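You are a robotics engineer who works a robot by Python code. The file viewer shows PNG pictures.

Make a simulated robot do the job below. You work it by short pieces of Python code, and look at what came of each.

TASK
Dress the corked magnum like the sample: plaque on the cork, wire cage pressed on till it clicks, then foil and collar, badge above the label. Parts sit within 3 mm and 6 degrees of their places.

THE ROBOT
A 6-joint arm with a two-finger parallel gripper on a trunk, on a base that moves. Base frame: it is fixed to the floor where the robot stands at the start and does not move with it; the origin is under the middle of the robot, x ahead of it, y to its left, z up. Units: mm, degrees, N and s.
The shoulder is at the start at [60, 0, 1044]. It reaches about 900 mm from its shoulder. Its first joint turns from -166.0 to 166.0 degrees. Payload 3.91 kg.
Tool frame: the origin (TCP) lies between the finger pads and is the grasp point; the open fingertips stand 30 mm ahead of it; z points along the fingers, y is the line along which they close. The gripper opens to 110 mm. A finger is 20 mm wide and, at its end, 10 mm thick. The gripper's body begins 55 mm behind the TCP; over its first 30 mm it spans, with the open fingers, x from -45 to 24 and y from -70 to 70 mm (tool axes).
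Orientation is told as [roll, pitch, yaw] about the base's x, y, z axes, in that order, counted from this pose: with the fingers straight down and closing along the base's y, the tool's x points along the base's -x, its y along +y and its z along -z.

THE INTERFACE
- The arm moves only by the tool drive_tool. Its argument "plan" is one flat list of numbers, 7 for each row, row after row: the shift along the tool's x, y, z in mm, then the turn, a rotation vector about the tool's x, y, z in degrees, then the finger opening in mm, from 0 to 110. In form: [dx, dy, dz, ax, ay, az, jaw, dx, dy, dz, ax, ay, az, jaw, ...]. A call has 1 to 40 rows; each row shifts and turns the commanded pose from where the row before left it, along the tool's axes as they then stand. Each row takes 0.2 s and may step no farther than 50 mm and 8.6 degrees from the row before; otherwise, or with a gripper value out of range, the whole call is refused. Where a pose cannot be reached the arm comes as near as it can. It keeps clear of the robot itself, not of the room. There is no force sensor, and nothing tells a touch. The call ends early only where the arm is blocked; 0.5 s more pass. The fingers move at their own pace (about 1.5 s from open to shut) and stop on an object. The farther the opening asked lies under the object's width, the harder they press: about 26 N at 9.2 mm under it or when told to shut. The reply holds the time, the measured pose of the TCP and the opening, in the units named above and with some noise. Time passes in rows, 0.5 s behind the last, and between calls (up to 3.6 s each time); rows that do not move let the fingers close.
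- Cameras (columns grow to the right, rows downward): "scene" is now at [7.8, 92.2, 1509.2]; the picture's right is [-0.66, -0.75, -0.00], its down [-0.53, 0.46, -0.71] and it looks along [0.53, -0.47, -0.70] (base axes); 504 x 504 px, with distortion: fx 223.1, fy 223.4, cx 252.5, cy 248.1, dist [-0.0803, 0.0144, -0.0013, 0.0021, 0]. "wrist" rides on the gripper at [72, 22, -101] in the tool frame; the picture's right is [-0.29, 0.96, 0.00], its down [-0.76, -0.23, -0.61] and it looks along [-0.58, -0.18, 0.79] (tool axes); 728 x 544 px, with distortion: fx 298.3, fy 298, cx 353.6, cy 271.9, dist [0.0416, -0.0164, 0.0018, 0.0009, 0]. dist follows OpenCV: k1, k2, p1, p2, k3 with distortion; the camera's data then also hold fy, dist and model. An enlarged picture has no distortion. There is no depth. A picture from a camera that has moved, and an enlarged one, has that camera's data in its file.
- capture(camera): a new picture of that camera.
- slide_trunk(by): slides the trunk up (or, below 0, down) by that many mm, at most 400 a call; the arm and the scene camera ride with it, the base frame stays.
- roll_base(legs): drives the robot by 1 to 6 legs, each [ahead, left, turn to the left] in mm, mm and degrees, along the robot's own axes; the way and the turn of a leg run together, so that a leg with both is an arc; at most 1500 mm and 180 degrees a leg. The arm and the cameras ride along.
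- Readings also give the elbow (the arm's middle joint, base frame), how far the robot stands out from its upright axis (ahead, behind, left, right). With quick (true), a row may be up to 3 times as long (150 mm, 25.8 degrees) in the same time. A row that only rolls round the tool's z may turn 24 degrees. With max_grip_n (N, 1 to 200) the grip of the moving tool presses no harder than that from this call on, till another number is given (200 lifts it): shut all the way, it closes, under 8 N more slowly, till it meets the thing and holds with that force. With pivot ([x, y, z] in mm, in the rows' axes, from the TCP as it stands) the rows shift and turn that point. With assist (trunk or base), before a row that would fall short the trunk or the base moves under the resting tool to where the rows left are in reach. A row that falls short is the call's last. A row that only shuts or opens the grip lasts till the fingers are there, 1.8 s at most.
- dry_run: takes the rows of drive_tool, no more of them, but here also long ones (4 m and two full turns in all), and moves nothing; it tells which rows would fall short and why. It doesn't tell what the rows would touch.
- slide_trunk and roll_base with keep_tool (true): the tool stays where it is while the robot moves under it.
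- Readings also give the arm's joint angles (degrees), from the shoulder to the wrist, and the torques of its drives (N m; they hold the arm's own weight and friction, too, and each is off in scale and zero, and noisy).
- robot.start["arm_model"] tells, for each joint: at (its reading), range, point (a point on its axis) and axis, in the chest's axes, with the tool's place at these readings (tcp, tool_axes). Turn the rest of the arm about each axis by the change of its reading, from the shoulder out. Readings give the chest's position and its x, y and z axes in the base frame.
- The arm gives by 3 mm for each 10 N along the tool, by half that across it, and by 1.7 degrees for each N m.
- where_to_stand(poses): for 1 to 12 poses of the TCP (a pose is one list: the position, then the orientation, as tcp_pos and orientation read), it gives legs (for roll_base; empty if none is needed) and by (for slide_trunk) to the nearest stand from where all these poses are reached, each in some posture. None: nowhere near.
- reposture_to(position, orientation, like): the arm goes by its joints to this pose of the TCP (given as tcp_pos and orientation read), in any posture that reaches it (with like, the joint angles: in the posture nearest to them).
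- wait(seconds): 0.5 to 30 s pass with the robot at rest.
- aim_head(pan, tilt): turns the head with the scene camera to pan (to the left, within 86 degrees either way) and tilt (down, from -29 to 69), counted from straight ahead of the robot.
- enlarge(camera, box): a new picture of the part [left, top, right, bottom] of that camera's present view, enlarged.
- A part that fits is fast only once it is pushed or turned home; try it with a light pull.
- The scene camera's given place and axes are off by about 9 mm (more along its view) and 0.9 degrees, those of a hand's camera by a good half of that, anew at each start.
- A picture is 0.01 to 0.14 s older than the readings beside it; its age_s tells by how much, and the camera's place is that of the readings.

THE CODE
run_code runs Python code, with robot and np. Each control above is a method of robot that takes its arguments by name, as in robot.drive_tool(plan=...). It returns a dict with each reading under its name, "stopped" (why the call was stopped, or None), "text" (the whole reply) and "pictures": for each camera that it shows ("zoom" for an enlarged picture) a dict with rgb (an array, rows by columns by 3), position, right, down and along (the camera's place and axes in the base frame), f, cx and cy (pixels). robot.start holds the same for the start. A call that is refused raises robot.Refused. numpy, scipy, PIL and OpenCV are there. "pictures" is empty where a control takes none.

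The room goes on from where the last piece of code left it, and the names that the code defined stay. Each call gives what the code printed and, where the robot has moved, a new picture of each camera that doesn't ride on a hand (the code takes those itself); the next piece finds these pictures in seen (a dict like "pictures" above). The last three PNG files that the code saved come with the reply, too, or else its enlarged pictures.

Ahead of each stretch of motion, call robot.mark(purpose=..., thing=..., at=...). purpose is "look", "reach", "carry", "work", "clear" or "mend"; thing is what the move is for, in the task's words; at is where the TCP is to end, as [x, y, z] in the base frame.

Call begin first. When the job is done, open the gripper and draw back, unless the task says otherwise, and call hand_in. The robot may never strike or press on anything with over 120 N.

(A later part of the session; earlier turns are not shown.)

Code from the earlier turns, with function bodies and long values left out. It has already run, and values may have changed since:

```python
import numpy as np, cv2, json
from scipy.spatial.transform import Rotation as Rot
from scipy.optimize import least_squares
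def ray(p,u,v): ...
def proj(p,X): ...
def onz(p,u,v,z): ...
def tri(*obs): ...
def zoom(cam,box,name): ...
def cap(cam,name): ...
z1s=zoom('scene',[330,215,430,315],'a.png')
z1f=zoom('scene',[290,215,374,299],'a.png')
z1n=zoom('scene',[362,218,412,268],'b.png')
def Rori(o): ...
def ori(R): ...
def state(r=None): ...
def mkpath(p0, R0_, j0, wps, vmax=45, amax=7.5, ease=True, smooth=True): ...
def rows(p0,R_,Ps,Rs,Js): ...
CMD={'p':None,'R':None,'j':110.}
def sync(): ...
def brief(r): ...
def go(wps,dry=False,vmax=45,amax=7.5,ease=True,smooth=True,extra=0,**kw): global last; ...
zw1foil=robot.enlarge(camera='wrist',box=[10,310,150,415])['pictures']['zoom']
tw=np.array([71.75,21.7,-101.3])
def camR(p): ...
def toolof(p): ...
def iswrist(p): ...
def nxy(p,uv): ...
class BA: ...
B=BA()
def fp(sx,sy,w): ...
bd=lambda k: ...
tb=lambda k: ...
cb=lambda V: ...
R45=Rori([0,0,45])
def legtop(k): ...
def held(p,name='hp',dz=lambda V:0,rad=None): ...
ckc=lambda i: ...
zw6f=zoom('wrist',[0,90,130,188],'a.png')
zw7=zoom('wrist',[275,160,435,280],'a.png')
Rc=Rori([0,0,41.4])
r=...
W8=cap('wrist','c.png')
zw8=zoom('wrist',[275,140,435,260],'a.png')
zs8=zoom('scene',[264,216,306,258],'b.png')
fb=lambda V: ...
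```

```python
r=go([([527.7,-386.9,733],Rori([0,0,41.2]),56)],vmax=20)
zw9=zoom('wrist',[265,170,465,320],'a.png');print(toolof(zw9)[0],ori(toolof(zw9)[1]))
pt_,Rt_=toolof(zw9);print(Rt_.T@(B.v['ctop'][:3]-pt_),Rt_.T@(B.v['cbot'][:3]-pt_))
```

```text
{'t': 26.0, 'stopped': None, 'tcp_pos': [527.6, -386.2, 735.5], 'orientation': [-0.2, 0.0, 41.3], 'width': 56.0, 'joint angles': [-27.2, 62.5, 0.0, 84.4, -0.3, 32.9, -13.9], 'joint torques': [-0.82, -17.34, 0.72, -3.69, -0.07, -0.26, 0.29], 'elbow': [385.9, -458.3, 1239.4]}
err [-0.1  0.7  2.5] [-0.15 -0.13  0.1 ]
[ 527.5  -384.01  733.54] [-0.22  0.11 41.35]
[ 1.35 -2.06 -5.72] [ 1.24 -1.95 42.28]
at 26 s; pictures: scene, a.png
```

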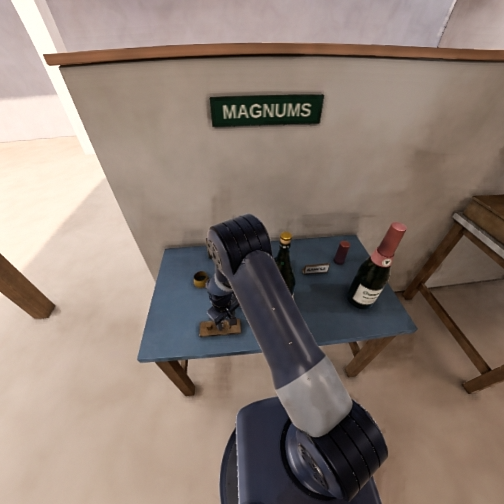

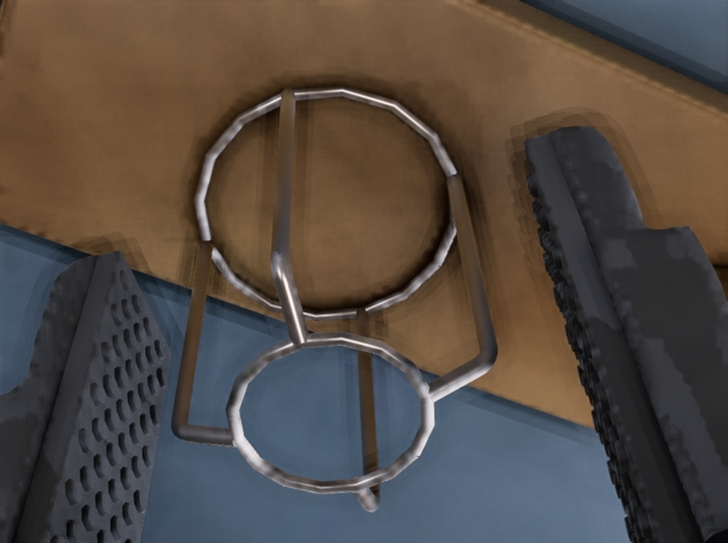

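```python
B.circ(zw9,'ctop',[(335,340),(385,348),(418,375),(428,420),(400,465),(330,488),(275,477),(234,420),(250,372)],2.5)
B.circ(zw9,'cbot',[(340,93),(395,107),(435,138),(447,240),(410,290),(335,315),(245,293),(201,205),(210,160),(240,120)],2.5)
B.solve(show=['ctop','cbot',B.key(zw9)])
r=robot.drive_tool(plan=[0,0,0,0,0,0,0],max_grip_n=20);last=r;brief(r);CMD['j']=0
zw10=zoom('wrist',[265,170,465,320],'a.png');print(toolof(zw10)[0],ori(toolof(zw10)[1]))
```

```text
rms 0.5487972807267033
ctop [ 527.57 -386.21  739.65   11.39] +- [0.48 0.27 1.05 0.07]
cbot [ 527.65 -386.23  691.77   19.29] +- [0.52 0.3  1.18 0.1 ]
w[ 459.2 -414.7  834.9] [ 0.16 -0.8  -0.03 -0.02 -0.   -0.02] +- [0.25 0.29 0.27 0.05 0.05 0.05]
bad []
{'t': 27.2, 'stopped': None, 'tcp_pos': [528.0, -385.8, 734.3], 'orientation': [0.1, -0.1, 41.3], 'width': 40.4, 'joint angles': [-26.9, 62.5, 0.0, 84.4, 0.3, 32.9, -14.6], 'joint torques': [-0.83, -17.36, 0.35, -3.58, -0.02, -0.1, 0.37], 'elbow': [385.8, -457.9, 1238.9]}
[ 527.99 -385.43  734.64] [ 0.2  -0.01 41.33]
at 27 s; pictures: scene, a.png
```

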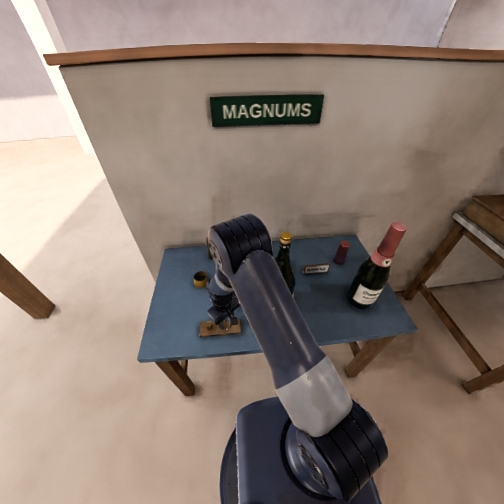

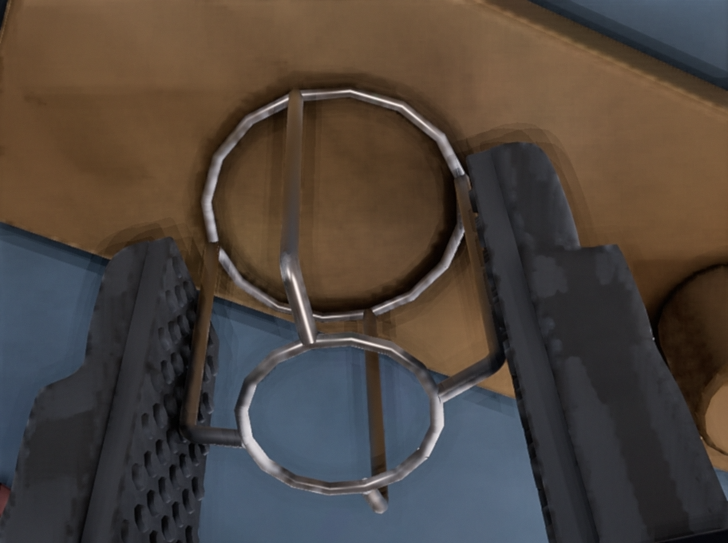

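```python
robot.mark(purpose='carry',thing='wire cage',at=[596,-598,1090])
r=go([([528,-386.9,775],Rc,0),([540,-420,1010],Rc,0),([575,-545,1148],Rc,0),([594,-594,1146],Rc,0),([596,-598,1132],Rc,0)])
W11=cap('wrist','c.png');print(toolof(W11)[0],ori(toolof(W11)[1]))
zw11=zoom('wrist',[255,150,475,315],'a.png')
zs11=zoom('scene',[262,208,312,258],'b.png')
```

```text
{'t': 30.9, 'stopped': None, 'tcp_pos': [596.1, -598.4, 1133.3], 'orientation': [0.1, -0.1, 41.3], 'width': 40.4, 'joint angles': [0.0, 28.8, 0.0, 62.7, 0.2, 88.4, -41.3], 'joint torques': [-1.0, -13.12, 0.68, -7.83, 0.09, -0.23, 0.31], 'elbow': [260.3, -601.9, 1377.4]}
err [ 0.1 -0.4  1.3] [ 0.14 -0.01 -0.1 ]
[ 594.69 -597.6  1133.09] [ 0.17 -0.04 41.28]
at 31 s; pictures: scene, c.png, a.png, b.png
```

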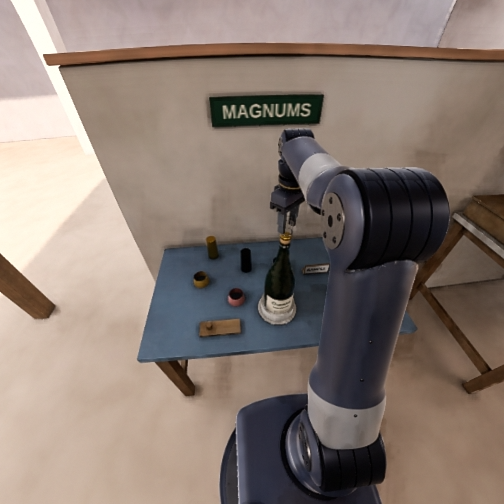

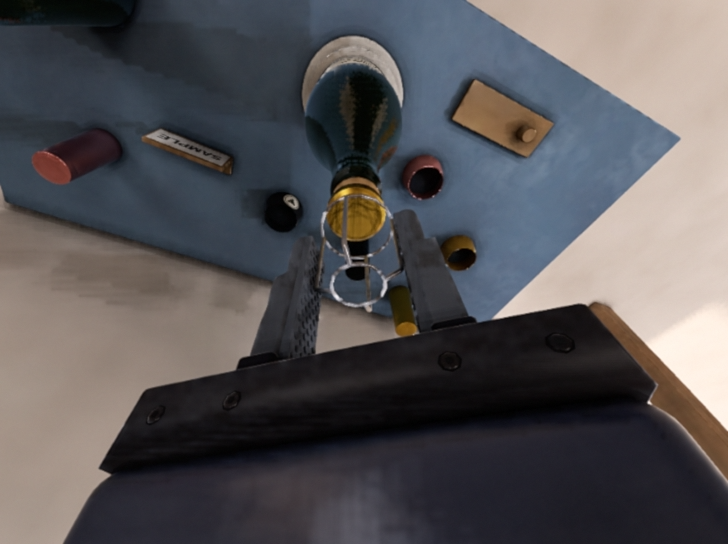

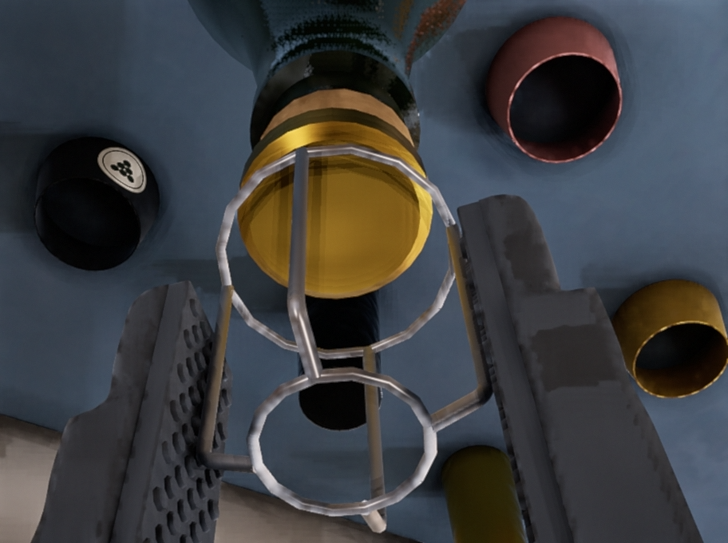

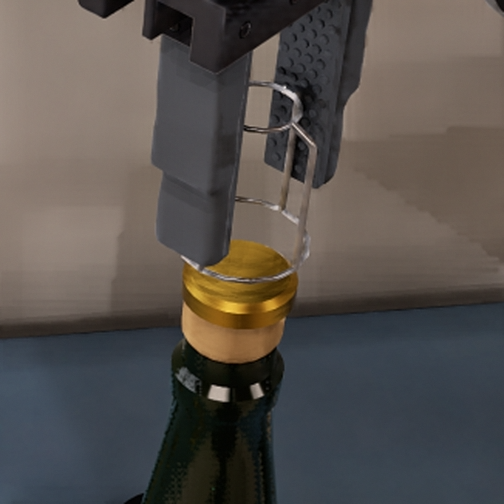

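```python
B.var('hb',[0.5,0,42.8],[2,1,1.5]);B.var('ht',[0.5,0,-5],[2,1,1.5])
B.circ(zw11,held(W11,'hb',rad=lambda V:V['cbot'][3]),[(350,150),(398,163),(433,190),(445,290),(415,328),(335,354),(285,344),(248,320),(221,252),(229,212),(258,176)],2)
B.circ(zw11,held(W11,'ht',rad=lambda V:V['ctop'][3]),[(350,375),(390,385),(420,410),(430,450),(405,492),(340,510),(285,495),(255,440),(275,397)],2)
B.circ(zs11,held(W11,'hb',rad=lambda V:V['cbot'][3]),[(245,281),(205,272),(280,277),(250,201),(275,206),(303,228)],1.5)
B.circ(zs11,held(W11,'ht',rad=lambda V:V['ctop'][3]),[(262,85),(298,105),(262,130)],1.5)
pon=lambda V:np.r_[V['cork'][:2],V['pon'],V['plaque'][3]]
pon1=lambda V:np.r_[V['cork'][:2],V['pon']-V['pl2'][1],V['pl2'][0]]
pon2=lambda V:np.r_[V['cork'][:2],V['pon']-V['pl2'][2],V['pl2'][0]]
B.circ(zw11,pon1,[(335,123),(385,135),(285,135),(432,215),(238,212),(330,298),(400,275),(270,276)],2)
B.circ(zw11,pon2,[(335,108),(380,119),(290,118)],2)
B.circ(zs11,pon2,[(238,329),(205,322),(275,323)],2)
B.circ(zs11,pon1,[(238,314),(205,306),(275,307)],2)
B.solve(show=['cork','pon','hb','ht',B.key(W11)])
pt_,Rt_=toolof(W11)
for n in ('hb','ht'): print(n,pt_+B.v[B.key(W11)][:3]+Rt_@B.v[n]-np.r_[B.v['cork'][:2],B.v['pon']])
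```

```text
rms 0.555025089475439
cork [ 595.13 -597.92 1075.92   12.88] +- [0.48 0.29 0.85 0.09]
pon [1078.19] +- [0.89]
hb [ 0.03 -0.07 42.31] +- [0.46 0.25 0.8 ]
ht [-0.23 -0.13 -5.19] +- [0.55 0.24 0.8 ]
w[ 526.6 -628.9 1234.4] [ 0.48 -0.07 -0.04 -0.01 -0.03 -0.01] +- [0.32 0.24 0.28 0.05 0.05 0.05]
bad []
hb [ 0.    0.3  12.54]
ht [ 0.31  0.3  60.04]
at 31 s; pictures: none, as the robot has not moved
```

```python
r=go([([595.3,-598.1,1120],Rc,0),([595.3,-598.1,1088],Rc,0)],vmax=9)
zw12=zoom('wrist',[255,150,475,315],'a.png');print(toolof(zw12)[0],ori(toolof(zw12)[1]))
zs12=zoom('scene',[260,216,310,266],'b.png')
```

```text
{'t': 32.6, 'stopped': None, 'tcp_pos': [595.1, -597.4, 1089.3], 'orientation': [0.1, -0.1, 41.3], 'width': 40.4, 'joint angles': [0.0, 29.9, 0.0, 68.6, 0.2, 81.4, -41.3], 'joint torques': [-0.43, -13.67, 0.31, -7.73, 0.11, -0.22, 0.25], 'elbow': [265.5, -598.3, 1378.0]}
err [-0.2  0.7  1.3] [ 0.14 -0.01 -0.1 ]
[ 595.08 -597.57 1088.82] [ 0.21 -0.   41.3 ]
at 33 s; pictures: scene, a.png, b.png
```

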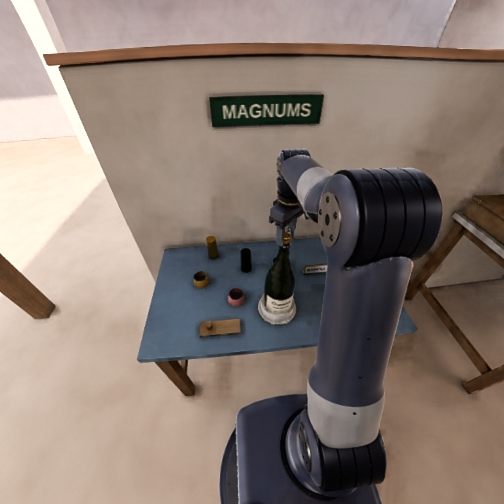

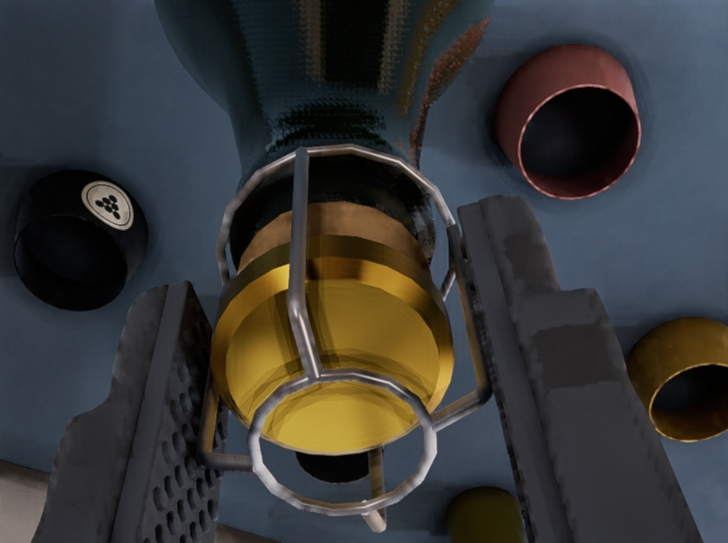

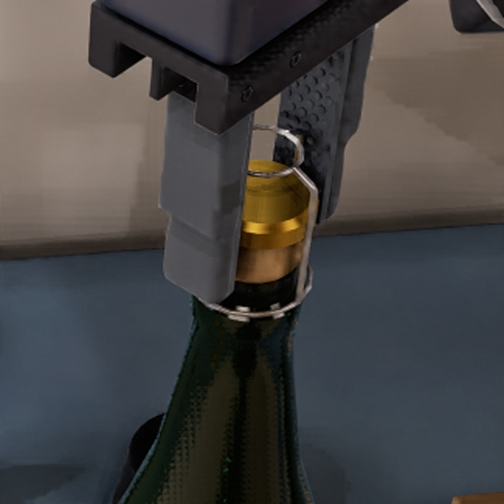

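```python
robot.mark(purpose='work',thing='wire cage',at=[595,-598,1074])
r=go([([595.3,-598.1,1067.5],Rc,0)],vmax=5,extra=1)
zw13=zoom('wrist',[255,150,475,315],'a.png');print(toolof(zw13)[0],ori(toolof(zw13)[1]))
zs13=zoom('scene',[260,216,310,266],'b.png')
```

```text
{'t': 34.0, 'stopped': None, 'tcp_pos': [595.2, -597.6, 1075.2], 'orientation': [-0.1, -0.3, 41.3], 'width': 40.4, 'joint angles': [-0.1, 30.5, 0.0, 70.3, 0.1, 78.8, -41.3], 'joint torques': [-1.04, -6.99, 0.43, -3.16, 0.41, -0.16, 0.23], 'elbow': [271.6, -598.4, 1374.3]}
err [-0.1  0.5  7.7] [ 0.12 -0.29 -0.1 ]
[ 594.21 -597.26 1074.42] [-0.08 -0.07 41.31]
at 34 s; pictures: scene, a.png, b.png
```

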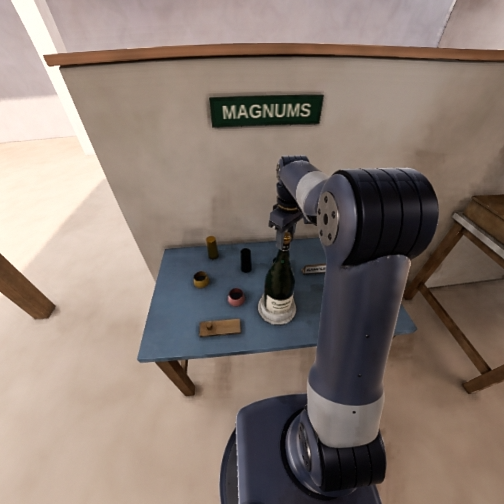

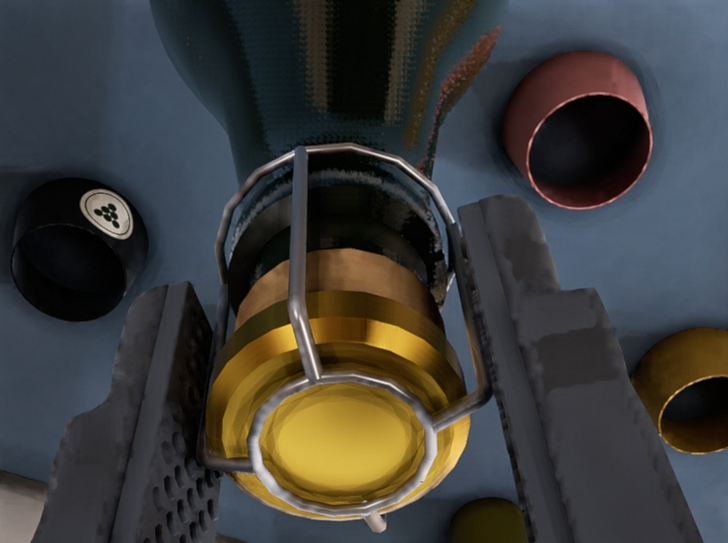

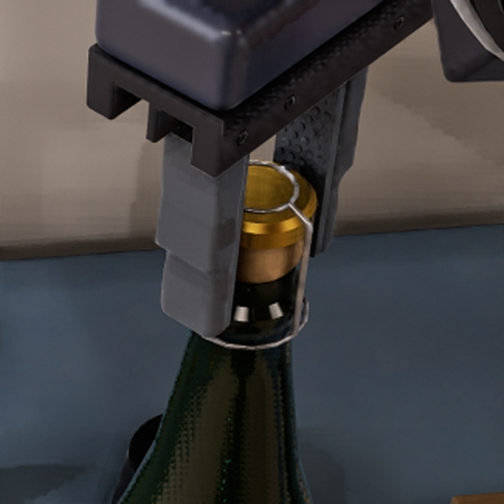

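```python
r=go([([595.0,-597.9,1077.2],Rc,0)],vmax=5,extra=1)
zw14=zoom('wrist',[255,150,475,315],'a.png');print(toolof(zw14)[0],ori(toolof(zw14)[1]))
zs14=zoom('scene',[260,216,310,266],'b.png')
```

```text
{'t': 34.9, 'stopped': None, 'tcp_pos': [595.2, -597.5, 1075.3], 'orientation': [0.0, -0.2, 41.3], 'width': 40.4, 'joint angles': [-0.1, 30.3, 0.0, 70.4, 0.1, 79.0, -41.3], 'joint torques': [-1.51, -17.07, 0.53, -9.38, 0.44, 0.58, 0.26], 'elbow': [267.2, -601.6, 1372.1]}
err [ 0.2  0.4 -1.9] [ 0.13 -0.15 -0.1 ]
[ 594.45 -597.72 1074.76] [ 0.05 -0.06 41.29]
at 35 s; pictures: scene, a.png, b.png
```

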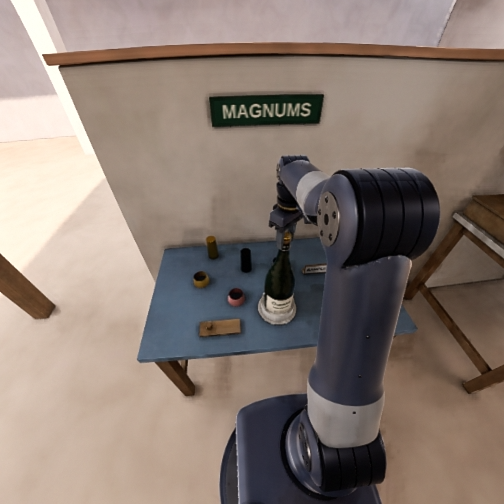

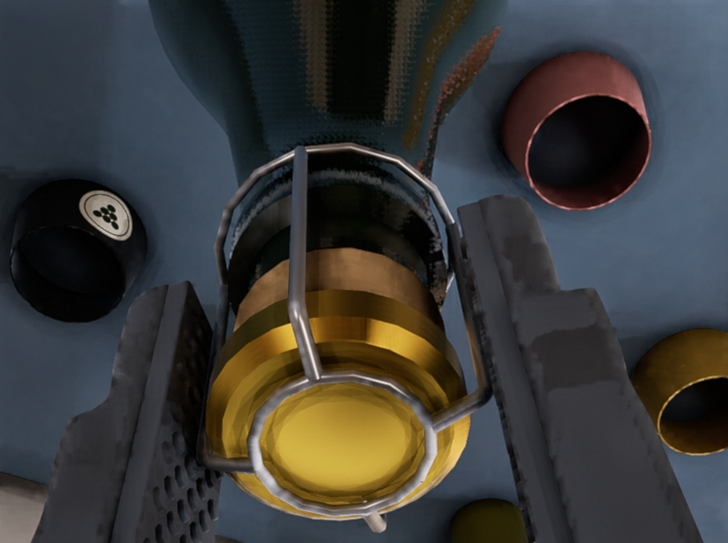

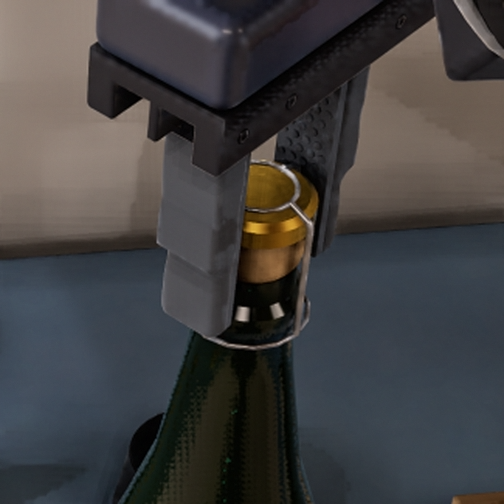

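```python
AM=robot.start['arm_model']
CH=np.array(last['chest position'],float);print(CH,last['trunk travel left (down, up)'])
def fk(q):
    R=np.eye(3);t=np.zeros(3);pts=[]
    for i in range(7):
        a=np.array(AM['axis'][i]);c=np.array(AM['point'][i]);pts.append(R@c+t+CH)
        if i==2: continue
        Ri=cv2.Rodrigues(a/np.linalg.norm(a)*np.radians(q[i]-AM['at'][i]))[0]
        t=R@(c-Ri@c)+t;R=R@Ri
    return R@np.array(AM['tcp'])+t+CH,R@np.array(AM['tool_axes']).T,pts
def ik(p,R,q0):
    def f(x):
        a,b,_=fk(x);return np.r_[a-p,200*Rot.from_matrix(b@R.T).as_rotvec(),1e-3*(x-q0)]
    s=least_squares(f,np.array(q0,float));return s.x,np.linalg.norm(s.fun[:6])
print(fk(last['joint angles'])[0],last['tcp_pos'])
def Rt(tilt,az): return Rori([0,-tilt,az])
print(Rt(55,-45)[:,2],Rt(55,-45)[:,0])
# sample geometry
B2=BA();B2.var('dw',B.v['dw'],[.01]*6);B2.var('ds',B.v['ds'],[.01]*6)
B2.var('st',[605,-975,1075,23.3],[30,30,30,.15]);B2.var('sc',[990.,950.]);B2.var('sb',[56.,684],[5,3])
B2.circ(z1n,'st',[(335,48),(400,62),(442,108),(400,133),(340,120),(285,70),(300,54)],3)
B2.circ(z1n,lambda V:np.r_[V['st'][:2],V['sc'][0],30.9],[(137,305),(160,345),(220,383),(270,390),(318,357)],3)
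B2.circ(z1n,lambda V:np.r_[V['st'][:2],V['sc'][1],36.6],[(80,390),(110,440),(170,471),(230,480),(275,462)],3)
B2.circ(z1s,lambda V:np.r_[V['st'][:2],V['sb'][1],V['sb'][0]],[(80,400),(110,440),(160,456),(195,450)],4)
B2.ob.append(lambda V:np.array([V['sc'][0]-V['sc'][1]-40.1])/.3)
B2.solve()
print(tri((B.fix(z1f),90,298),(B.fix(W11),162,128)),tri((B.fix(z1f),232,288),(B.fix(W11),141,139)))
for uv in ((88,298),(232,288)): print(onz(B.fix(z1f),*uv,720))
```

```text
[  51.5 -598.9 1044.2] [-484.0, 106.0]
[ 595.19 -597.47 1076.75] [595.2, -597.5, 1075.3]
[ 0.58 -0.58 -0.57] [-0.41  0.41 -0.82]
rms 0.4448895742750198
dw [-2.76 -6.08 -4.67 -0.55  0.38  0.09] +- [0.01 0.01 0.01 0.01 0.01 0.01]
ds [ 5.47  2.9   7.92 -0.81 -0.47  0.23] +- [0.01 0.01 0.01 0.01 0.01 0.01]
st [ 601.89 -967.01 1082.02   23.3 ] +- [3.61 3.57 2.93 0.14]
sc [969.69 929.45] +- [4.04 4.07]
sb [ 55.91 684.35] +- [3.03 2.91]
s[  83.3 -454.7 1513.2] [ 0. -0. -0. -0.  0. -0.] +- [0.3  0.3  0.3  0.05 0.05 0.05]
bad []
(array([ 672.48, -749.15,  868.34]), array([39., 39.])) (array([ 770.  , -874.35,  739.32]), array([0.17, 0.17]))
[ 786.9  -763.42  720.  ]
[ 787.18 -884.59  720.  ]
at 35 s; pictures: none, as the robot has not moved
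```

```python
def botd(X,c):
    zz=np.linspace(679,1083,60);rr=np.interp(zz,[679,690,691,730,731,860,930,970,1083],[80,80,68,68,57,57,38,28,24])
    X=np.atleast_2d(X);h=np.linalg.norm(X[:,:2]-c,axis=1)
    return np.min(np.hypot(np.maximum(h[:,None]-rr,0),X[:,2:3]-zz),axis=1)
MAG=np.array([595.2,-597.9]);SAM=np.array([602,-967.])
def check(wps,q=None,vmax=45,amax=7.5,start=None):
    p0,R_,j0=start or (CMD['p'],CMD['R'],CMD['j'])
    Ps,Rs,Js=mkpath(p0,R_,j0,wps,vmax,amax)
    q=np.array(q if q is not None else last['joint angles'],float)
    for p,R,j in zip(Ps,Rs,Js):
        q,e=ik(p,R,q);_,_,pts=fk(q)
        fore=np.linspace(pts[3],pts[5],12);wr=np.linspace(pts[5],p-R[:,2]*110,4)
        body=np.array([[x,y,z] for x in(-45,-10,24) for y in np.linspace(-75,75,7) for z in(-55,-85,-110)])@R.T+p
        cam=p+R@tw
        fing=np.array([[x,s*(max(j,40)/2+y),z] for x in(-10,10) for s in(-1,1) for y in(0,12) for z in(30,0,-30)])@R.T+p
        d=lambda c:[int(min(botd(fore,c).min()-55,botd(wr,c).min()-60)),int(botd(body,c).min()),int(botd(cam,c).min()-24),int(botd(fing,c).min())]
        print(np.round(p).astype(int),np.round(q[[0,1,3,4,5,6]]).astype(int),round(e,1),'mag',d(MAG),'sam',d(SAM),'camz',int(cam[2]-24),'lowb',int(body[:,2].min()))
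    return q
Rf=Rt(47,-45);FO=np.array([837.5,-959.8,782.])
pre=FO-Rf[:,2]*75
wpF=[([595,-598,1125],Rc,62),([640,-700,1150],Rt(18,10),70),([745,-850,1010],Rt(40,-32),80),(pre,Rf,80)]
qf=check(wpF)
check([(FO,Rf,80)],q=qf,start=(pre,Rf,80))
```

```text
[ 595 -598 1101] [  0  29  67   0  83 -41] 0.0 mag [68, 73, 106, 2] sam [308, 283, 319, 313] camz 1178 lowb 1156
[ 596 -600 1130] [  0  28  65   1  86 -39] 0.0 mag [96, 101, 131, 17] sam [316, 288, 330, 304] camz 1204 lowb 1183
[ 601 -613 1138] [  3  27  65   2  83 -35] 0.0 mag [104, 107, 136, 23] sam [305, 274, 326, 289] camz 1208 lowb 1189
[ 610 -636 1144] [  6  26  65   4  81 -32] 0.0 mag [110, 111, 139, 29] sam [286, 253, 312, 266] camz 1208 lowb 1193
[ 622 -662 1148] [  9  27  64   5  78 -29] 0.0 mag [118, 112, 142, 32] sam [264, 229, 293, 240] camz 1206 lowb 1195
[ 634 -689 1150] [ 12  28  63   7  74 -26] 0.0 mag [127, 112, 143, 45] sam [241, 206, 274, 214] camz 1202 lowb 1195
[ 647 -712 1148] [ 14  28  63   7  70 -22] 0.0 mag [133, 110, 140, 66] sam [223, 188, 259, 192] camz 1195 lowb 1191
[ 661 -736 1138] [ 16  30  64   5  64 -18] 0.0 mag [132, 103, 129, 92] sam [202, 166, 239, 170] camz 1178 lowb 1177
[ 678 -760 1119] [ 17  32  64   4  57 -12] 0.0 mag [129, 100, 116, 118] sam [175, 139, 215, 149] camz 1153 lowb 1155
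[ 696 -785 1095] [18 35 65  1 50 -6] 0.0 mag [127, 110, 107, 139] sam [147, 112, 191, 130] camz 1121 lowb 1127
[ 714 -809 1067] [19 39 65 -3 43  2] 0.0 mag [130, 122, 106, 167] sam [121, 90, 172, 115] camz 1086 lowb 1097
[ 731 -832 1037] [19 43 64 -8 36 12] 0.0 mag [130, 136, 118, 196] sam [101, 79, 161, 106] camz 1050 lowb 1065
[ 746 -852 1007] [ 19  48  63 -16  31  24] 0.0 mag [122, 159, 132, 223] sam [91, 73, 155, 100] camz 1014 lowb 1033
[ 761 -872  971] [ 20  54  60 -23  28  32] 0.0 mag [111, 183, 151, 245] sam [84, 68, 146, 99] camz 974 lowb 995
[ 774 -889  932] [ 20  59  56 -31  25  42] 0.0 mag [102, 203, 158, 256] sam [82, 64, 132, 93] camz 932 lowb 955
[ 785 -903  893] [ 20  66  52 -39  24  51] 0.0 mag [95, 211, 163, 267] sam [77, 56, 120, 86] camz 889 lowb 914
[ 795 -916  852] [ 20  72  48 -47  23  61] 0.0 mag [91, 217, 170, 280] sam [68, 48, 112, 83] camz 845 lowb 872
[ 799 -921  833] [ 20  75  45 -50  24  65] 0.0 mag [90, 221, 176, 288] sam [65, 45, 113, 85] camz 825 lowb 853
[ 809 -932  819] [ 21  79  39 -46  24  60] 0.0 mag [94, 234, 190, 303] sam [64, 45, 112, 94] camz 811 lowb 839
[ 829 -951  794] [ 22  87  26 -38  27  51] 0.0 mag [101, 261, 217, 329] sam [64, 52, 114, 112] camz 786 lowb 813
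[ 838 -960  782] [ 22  92  18 -34  30  47] 0.0 mag [103, 273, 229, 337] sam [63, 59, 116, 121] camz 774 lowb 801
at 35 s; pictures: none, as the robot has not moved
```

```python
Rf=Rt(49,-45);pre=FO-Rf[:,2]*70
robot.mark(purpose='clear',thing='wire cage',at=[595,-598,1125])
r=robot.drive_tool(plan=[0,0,0,0,0,0,56]);last=r;CMD['j']=56
robot.mark(purpose='reach',thing='pink foil',at=[838,-960,782])
wpF=[([595,-598,1122],Rc,60),([640,-700,1140],Rt(18,10),70),([745,-850,1005],Rt(41,-32),76),(pre,Rf,76)]
r=go(wpF)
W15=cap('wrist','a.png');print(toolof(W15)[0],ori(toolof(W15)[1]))
zs15=zoom('scene',[260,216,310,266],'b.png')
```

```text
{'t': 39.5, 'stopped': None, 'tcp_pos': [800.2, -920.9, 828.8], 'orientation': [0.2, -48.6, -45.2], 'width': 75.7, 'joint angles': [20.3, 75.4, 0.0, 45.7, -55.8, 22.1, 70.8], 'joint torques': [-0.68, -21.38, 0.77, -7.25, -0.15, -0.37, 0.25], 'elbow': [434.6, -718.0, 1160.8]}
err [0.06 1.54 0.88] [ 0.38  0.19 -0.05]
[ 798.78 -922.2   828.17] [  0.24 -48.55 -45.11]
at 40 s; pictures: scene, a.png, b.png
```

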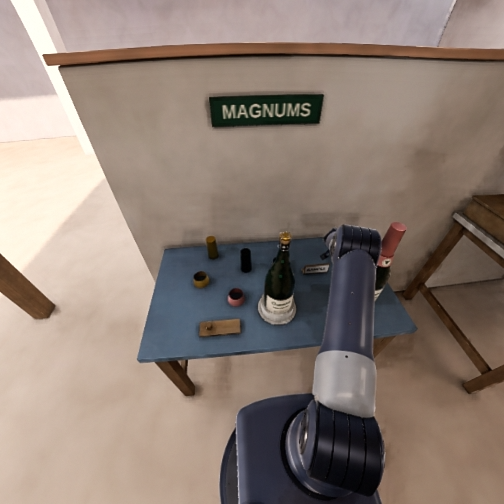

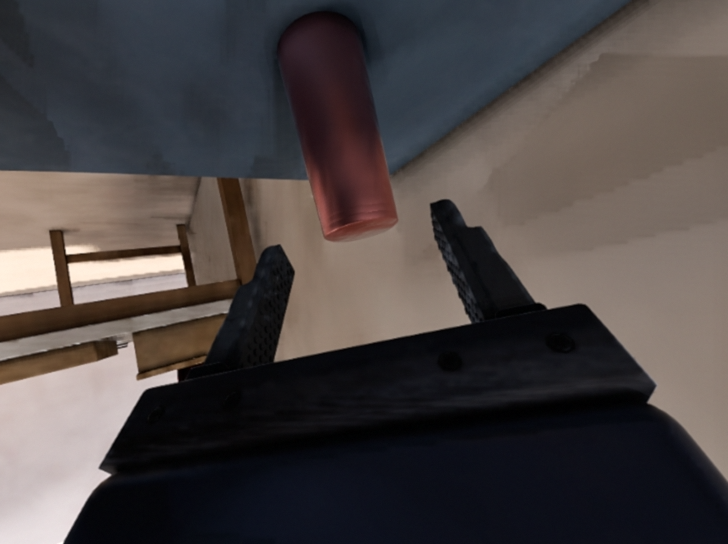

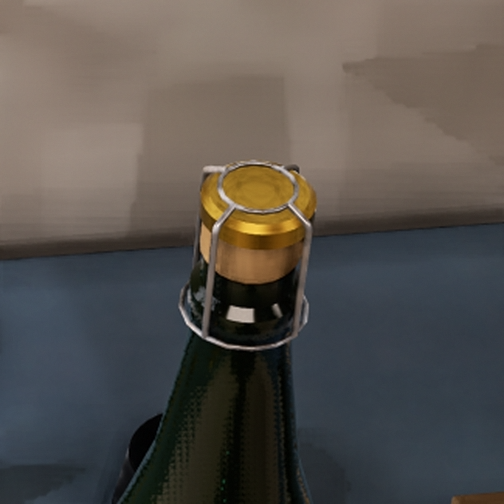

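```python
z15t=zoom('wrist',[295,175,425,272],'a.png')
z15b=zoom('wrist',[255,0,395,105],'b.png')
q=B.fix(z15t);print(proj(q,B.v['foil'][:3]))
```

```text
[[376.26 304.07]]
at 40 s; pictures: a.png, b.png
```

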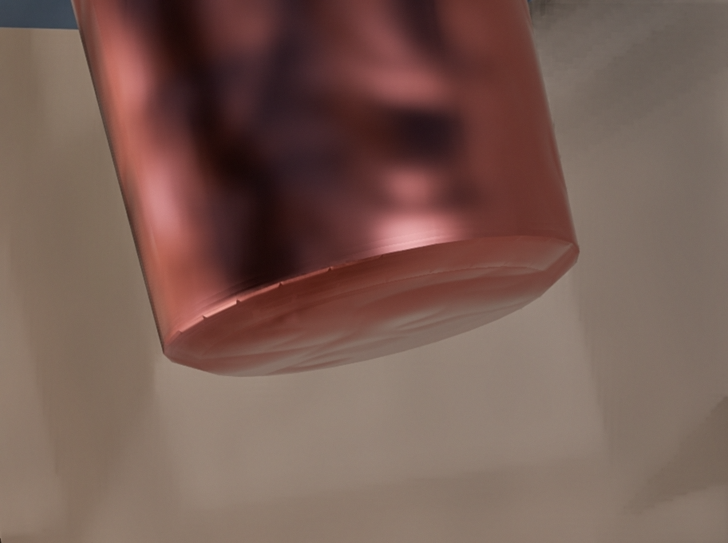

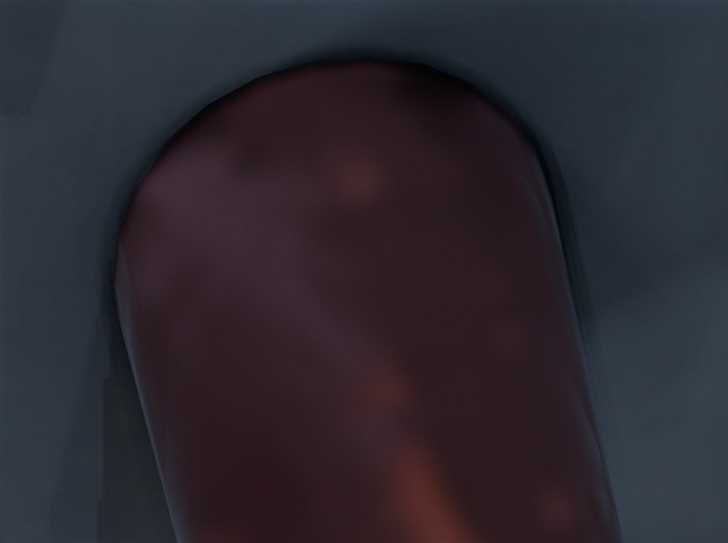

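```python
B.circ(z15t,'foil',[(164,352),(240,302),(330,268),(430,243),(520,235),(579,250),(480,321),(380,356),(250,377)],3)
B.circ(z15b,fb,[(355,58),(430,67),(500,106),(540,155),(280,70),(200,112),(145,175),(117,250)],4)
B.solve(show=['dw','foil','foilb','colb','cork','pon',B.key(z15t)])
print(B.v['foil'][:3]-B.v[B.key(z15t)][:3])
```

```text
rms 0.5712127439714333
dw [-2.74 -6.09 -4.59 -0.52  0.37  0.13] +- [0.19 0.41 0.48 0.06 0.06 0.05]
cork [ 594.95 -597.9  1075.92   12.86] +- [0.42 0.26 0.74 0.09]
foil [ 835.22 -958.21  797.45   23.34] +- [0.64 0.73 0.56 0.18]
colb [ 36.69 679.37] +- [0.43 0.87]
pon [1078.22] +- [0.81]
foilb [26.8] +- [0.4]
w[ 726.7 -819.7  841.5] [ 0.05 -0.05 -0.08  0.02  0.01  0.  ] +- [0.29 0.3  0.29 0.05 0.05 0.05]
bad [(1, array([-0.2, -3. ]))]
[ 835.16 -958.16  797.53]
at 40 s; pictures: none, as the robot has not moved
```

```python
FO=np.array([835.5,-958.3,781.])
r=go([(FO,Rt(49.3,-45),66)],vmax=25)
W16=cap('wrist','a.png');print(toolof(W16)[0],ori(toolof(W16)[1]))
pt_,Rt_=toolof(W16);print(Rt_.T@(np.r_[B.v['foil'][:2],pt_[2]]-pt_))
```

```text
{'t': 41.0, 'stopped': None, 'tcp_pos': [838.0, -956.9, 781.3], 'orientation': [-0.1, -49.0, -45.0], 'width': 65.4, 'joint angles': [22.1, 90.1, 0.0, 22.3, -40.7, 26.7, 53.1], 'joint torques': [-0.85, -23.26, 0.45, -8.42, -0.26, -0.66, 0.34], 'elbow': [448.9, -736.0, 1072.3]}
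err [2.5 1.4 0.3] [ 0.17  0.26 -0.08]
[ 835.9  -957.38  782.21] [  0.02 -48.87 -44.95]
[-0.06 -1.07  0.07]
at 41 s; pictures: scene, a.png
```

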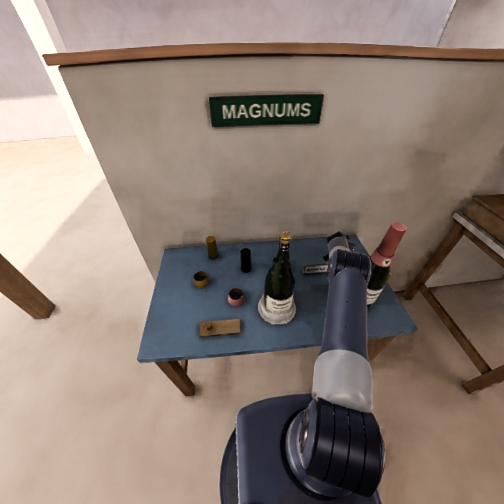

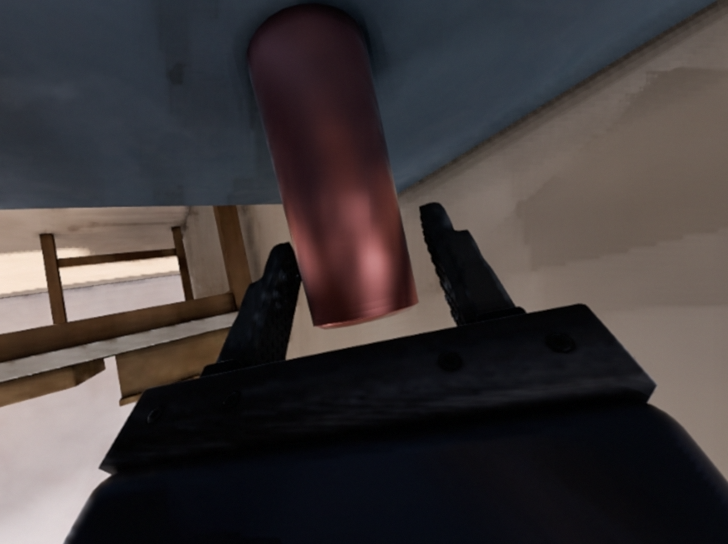

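```python
r=robot.drive_tool(plan=[0,0,0,0,0,0,0],max_grip_n=10);last=r;brief(r);CMD['j']=0
W17=cap('wrist','a.png');print(toolof(W17)[0],ori(toolof(W17)[1]))
Rp=Rt(49,20)
wpC=[([833,-956,815],Rt(49.3,-45),0),([770,-880,1020],Rt(49,-35),0),([670,-720,1200],Rt(49,-3),0),([606,-615,1210],Rt(49,18),0),([595,-598,1198],Rp,0)]
qc=check(wpC)
```

```text
{'t': 42.4, 'stopped': None, 'tcp_pos': [836.1, -957.7, 781.2], 'orientation': [0.0, -49.2, -44.9], 'width': 49.0, 'joint angles': [22.1, 90.0, 0.0, 22.6, -41.2, 26.4, 53.6], 'joint torques': [-0.7, -23.27, 0.66, -7.75, -0.26, -0.69, 0.34], 'elbow': [450.1, -738.6, 1073.8]}
[ 834.97 -956.67  781.23] [  0.02 -48.88 -44.86]
[ 834 -957  804] [ 22  87  26 -41  27  54] 0.0 mag [102, 266, 224, 340] sam [66, 55, 114, 131] camz 792 lowb 822
[ 828 -951  846] [ 22  80  32 -40  26  51] 0.0 mag [103, 260, 217, 331] sam [73, 58, 110, 126] camz 833 lowb 863
[ 819 -941  886] [ 22  73  40 -38  24  49] 0.0 mag [106, 253, 207, 319] sam [77, 62, 111, 124] camz 874 lowb 904
[ 807 -927  925] [ 22  67  46 -36  24  46] 0.0 mag [110, 243, 198, 307] sam [76, 65, 118, 124] camz 912 lowb 942
[ 793 -910  962] [ 21  60  52 -34  23  43] 0.0 mag [115, 227, 189, 295] sam [77, 63, 128, 125] camz 949 lowb 979
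[ 779 -892  998] [ 20  54  57 -31  24  39] 0.0 mag [120, 204, 174, 281] sam [81, 64, 137, 123] camz 985 lowb 1015
[ 765 -873 1033] [ 20  48  62 -25  24  32] 0.0 mag [129, 179, 155, 258] sam [85, 68, 143, 121] camz 1021 lowb 1050
[ 751 -853 1068] [ 20  42  65 -15  24  19] 0.0 mag [138, 157, 138, 233] sam [97, 74, 149, 123] camz 1055 lowb 1085
[ 737 -831 1102] [19 37 68 -7 26  8] 0.0 mag [144, 144, 123, 209] sam [119, 88, 161, 131] camz 1089 lowb 1119
[ 723 -807 1134] [19 32 70  1 29 -1] 0.0 mag [146, 142, 117, 189] sam [147, 114, 181, 150] camz 1122 lowb 1151
[ 707 -781 1163] [18 27 72  6 32 -8] 0.0 mag [148, 138, 118, 173] sam [178, 144, 207, 173] camz 1151 lowb 1181
[ 689 -751 1187] [ 17  23  74  12  35 -15] 0.0 mag [152, 136, 124, 160] sam [209, 176, 237, 198] camz 1175 lowb 1205
[ 668 -717 1201] [ 16  18  78  17  37 -22] 0.0 mag [150, 137, 128, 136] sam [238, 204, 265, 226] camz 1188 lowb 1218
[ 647 -682 1206] [ 14  15  81  23  39 -31] 0.0 mag [147, 140, 132, 112] sam [261, 229, 288, 256] camz 1193 lowb 1223
[ 625 -646 1209] [ 12  11  85  28  41 -38] 0.0 mag [146, 144, 138, 100] sam [287, 256, 314, 289] camz 1197 lowb 1226
[ 604 -611 1209] [ 10   8  88  32  43 -44] 0.0 mag [146, 147, 144, 98] sam [311, 283, 338, 322] camz 1197 lowb 1227
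[ 595 -598 1198] [  9   7  91  33  42 -46] 0.0 mag [136, 137, 138, 87] sam [316, 289, 345, 330] camz 1186 lowb 1215
at 42 s; pictures: scene, a.png
```

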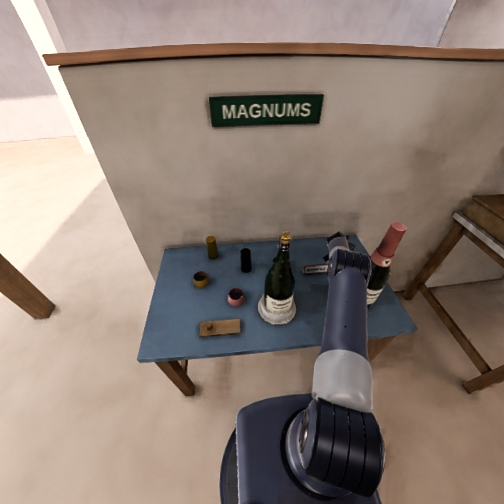

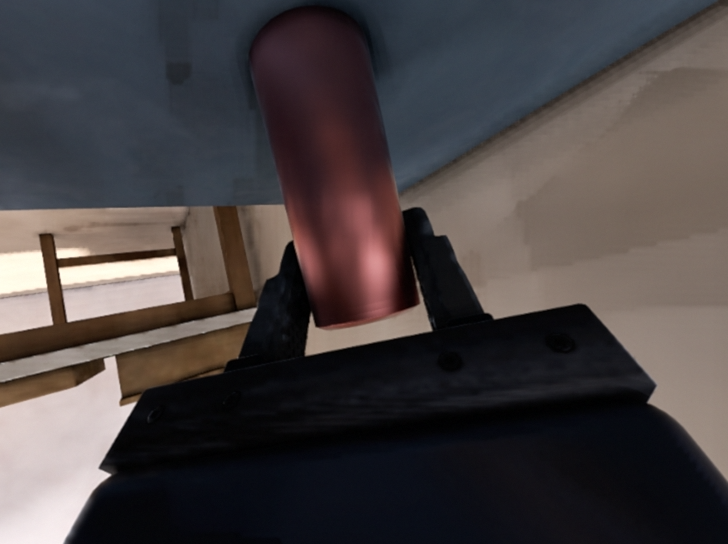

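```python
robot.mark(purpose='carry',thing='pink foil',at=[595,-598,1066])
r=go(wpC)
W18=cap('wrist','a.png');print(toolof(W18)[0],ori(toolof(W18)[1]))
zs18=zoom('scene',[252,180,327,255],'b.png')
zs18b=zoom('scene',[264,214,306,256],'c.png')
```

```text
{'t': 46.9, 'stopped': None, 'tcp_pos': [594.8, -596.0, 1199.2], 'orientation': [0.2, -48.9, 19.8], 'width': 48.9, 'joint angles': [8.7, 6.8, 0.0, 90.9, 32.8, 42.0, -45.2], 'joint torques': [-0.5, -6.63, 0.87, -8.8, 0.58, -0.89, 0.32], 'elbow': [124.3, -601.9, 1406.2]}
err [-0.2  2.   1.2] [ 0.09  0.14 -0.05]
[ 595.73 -598.38 1197.98] [  0.25 -48.79  19.84]
at 47 s; pictures: scene, a.png, b.png, c.png
```

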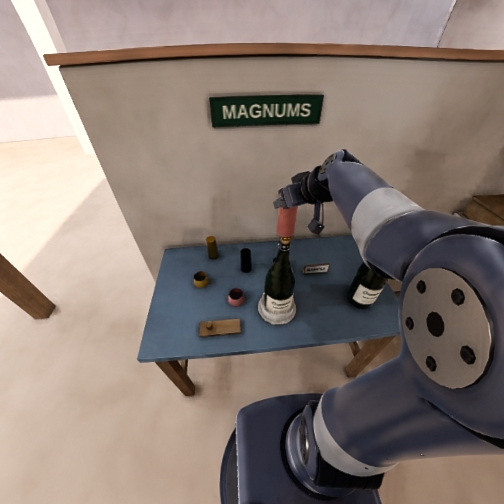

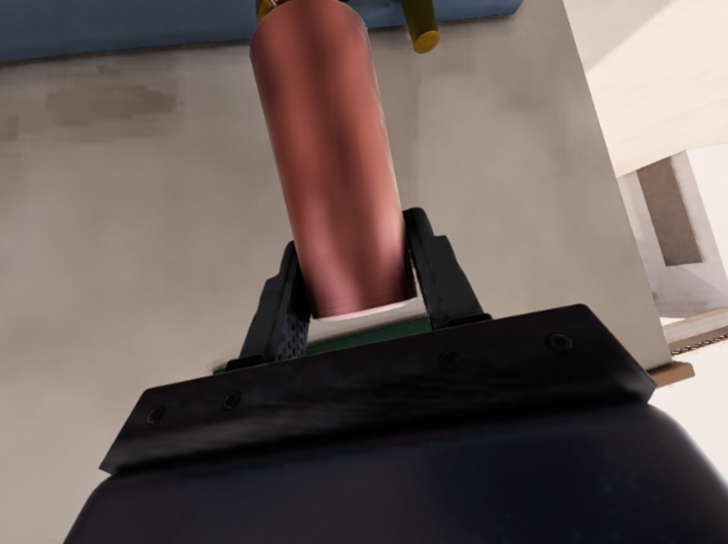

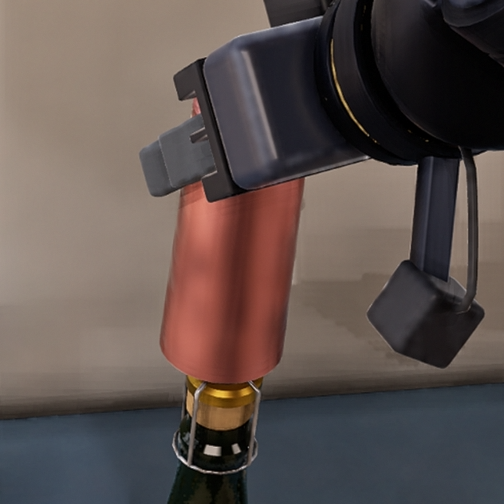

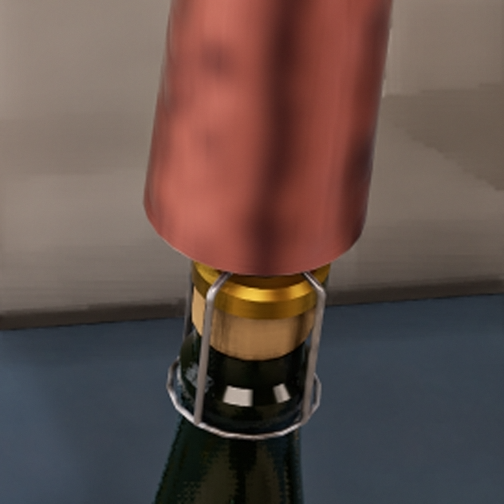

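```python
z18t=zoom('wrist',[290,245,440,357],'a.png')
z18b=zoom('wrist',[235,0,395,120],'b.png')
W18b=cap('wrist','c.png')
print(np.abs(W18b['rgb'].astype(int)-W18['rgb']).mean())
```

```text
9.414954683796596
at 47 s; pictures: a.png, b.png, c.png
```

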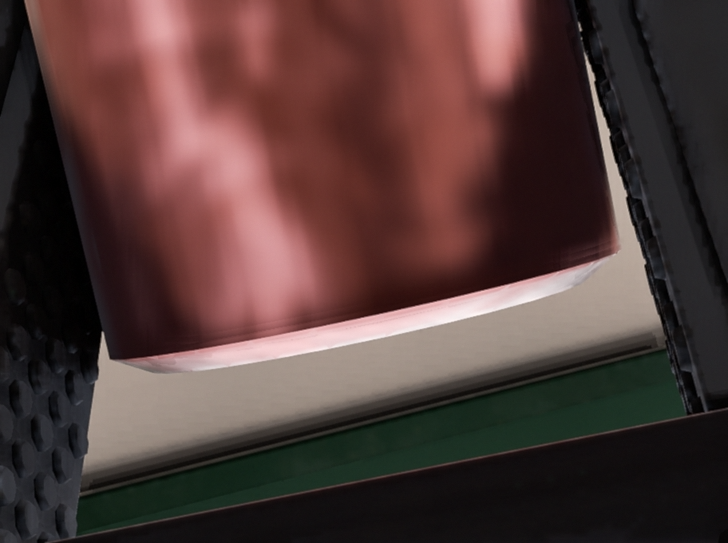

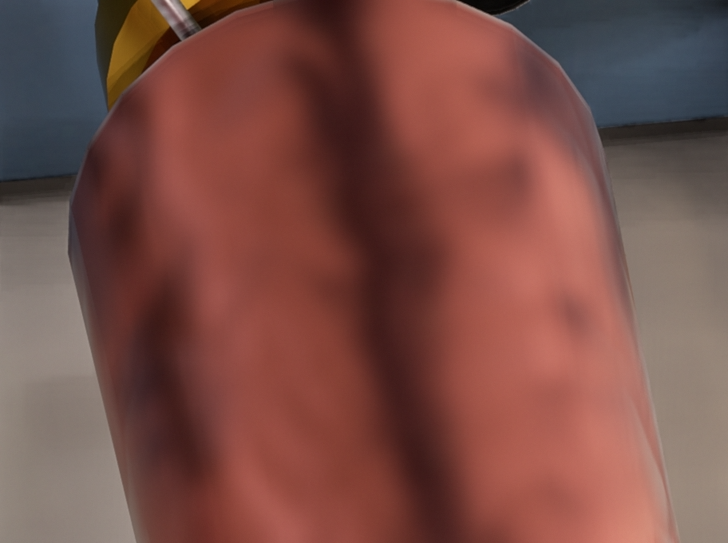

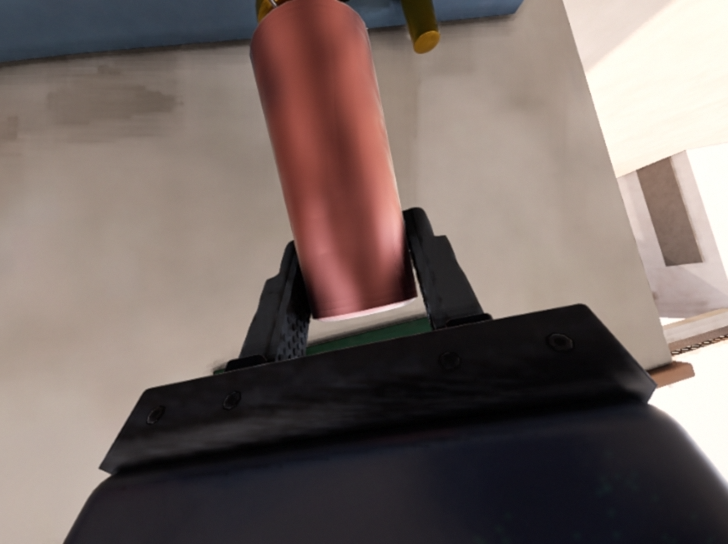

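```python
def sub():
    S=BA();S.var('dw',B.v['dw'],[.01]*3+[.003]*3);S.var('ds',B.v['ds'],[.01]*3+[.003]*3);return S
def circ3(S,p,fn,uv,sig):
    # fn -> centre, axis, radius ; pixel distance to projected circle
    S.key(p);xy=nxy(p,uv);th=np.linspace(0,2*np.pi,721)
    def res(V):
        o,R=S.cam(p,V);c,a,rad=fn(V);a=a/np.linalg.norm(a);e1=np.cross(a,[0,1,0]);e1/=np.linalg.norm(e1);e2=np.cross(a,e1)
        X=(c+rad*(np.outer(np.cos(th),e1)+np.outer(np.sin(th),e2))-o)@R;U=X[:,:2]/X[:,2:]
        out=[]
        for x in xy:
            i=np.argmin(np.linalg.norm((U[:-1]+U[1:])/2-x,axis=1));t=U[i+1]-U[i];t/=np.linalg.norm(t)
            out.append(t[0]*(x-U[i])[1]-t[1]*(x-U[i])[0])
        return np.array(out)*p['f']/sig
    S.ob.append(res)
S=sub();S.var('t',[595,-598,1211]);S.var('a',[0,0.],[.05,.05]);S.var('cg',[595,-598,1031.],[.3,.3,1])
ax=lambda V:np.r_[V['a'],1]/np.linalg.norm(np.r_[V['a'],1])
top=lambda V:(V['t'],ax(V),23.34);bot=lambda V:(V['t']-118.1*ax(V),ax(V),26.8)
circ3(S,z18t,top,[(108,358),(240,340),(400,307),(540,273),(619,251),(165,373),(300,360),(450,321),(570,286)],3)
circ3(S,z18b,bot,[(68,240),(72,190),(100,125),(150,68),(225,17),(300,0),(450,0),(505,22),(555,62),(592,115)],3)
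circ3(S,zs18b,bot,[(143,205),(160,237),(200,264),(255,276),(310,270),(348,250),(364,228)],2.5)
circ3(S,zs18b,lambda V:(V['cg'],np.array([0,0,1.]),19.3),[(170,385),(185,415),(245,436),(295,426),(317,395)],2)
S.solve()
c=bot(S.v)[0];print('top',S.v['t'],'bottom',c,'lean deg',np.degrees(S.v['a']))
```

```text
rms 1.241770722145758
dw [-2.74 -6.09 -4.59 -0.52  0.37  0.13] +- [0.01 0.01 0.01 0.   0.   0.  ]
ds [ 5.5   2.55  8.4  -0.84 -0.47  0.25] +- [0.01 0.01 0.01 0.   0.   0.  ]
t [ 594.59 -597.69 1212.18] +- [0.83 0.9  0.38]
a [-0.   -0.01] +- [0.01 0.01]
cg [ 595.07 -598.21 1033.03] +- [0.3  0.29 0.77]
w[ 472.3 -620.3 1210.8] [-0.19  0.45 -0.35  0.01  0.03  0.03] +- [0.31 0.35 0.35 0.05 0.05 0.05]
s[  84.1 -453.6 1513. ] [ 0.11 -0.17  0.18 -0.04 -0.08 -0.04] +- [0.3  0.29 0.31 0.05 0.04 0.04]
bad [(0, array([-5.7,  1.3,  2.4,  0. , -3.9,  0.6, -2.9, -0.8,  0.7]))]
top [ 594.59 -597.69 1212.18] bottom [ 595.03 -596.09 1094.1 ] lean deg [-0.21 -0.78]
at 47 s; pictures: none, as the robot has not moved
```

```python
r=go([([594.8,-598.3,1170],Rp,0),([595,-598.0,1090],Rp,0),([595,-598.0,1067.5],Rp,0)],vmax=16)
W19=cap('wrist','a.png');print(toolof(W19)[0],ori(toolof(W19)[1]))
zs19=zoom('scene',[250,210,325,285],'b.png')
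z19t=zoom('wrist',[290,245,440,357],'c.png')
```

```text
{'t': 49.4, 'stopped': None, 'tcp_pos': [595.7, -598.4, 1068.5], 'orientation': [-0.1, -48.8, 19.8], 'width': 48.9, 'joint angles': [8.6, 15.9, 0.0, 105.1, 58.2, 25.0, -75.2], 'joint torques': [-1.95, -8.01, 0.29, -6.08, 0.53, -0.13, 0.36], 'elbow': [180.4, -609.2, 1404.8]}
err [ 0.7 -0.4  1. ] [-0.13  0.17 -0.28]
[ 597.01 -596.46 1067.57] [  0.13 -48.73  19.71]
at 49 s; pictures: scene, a.png, b.png, c.png
```

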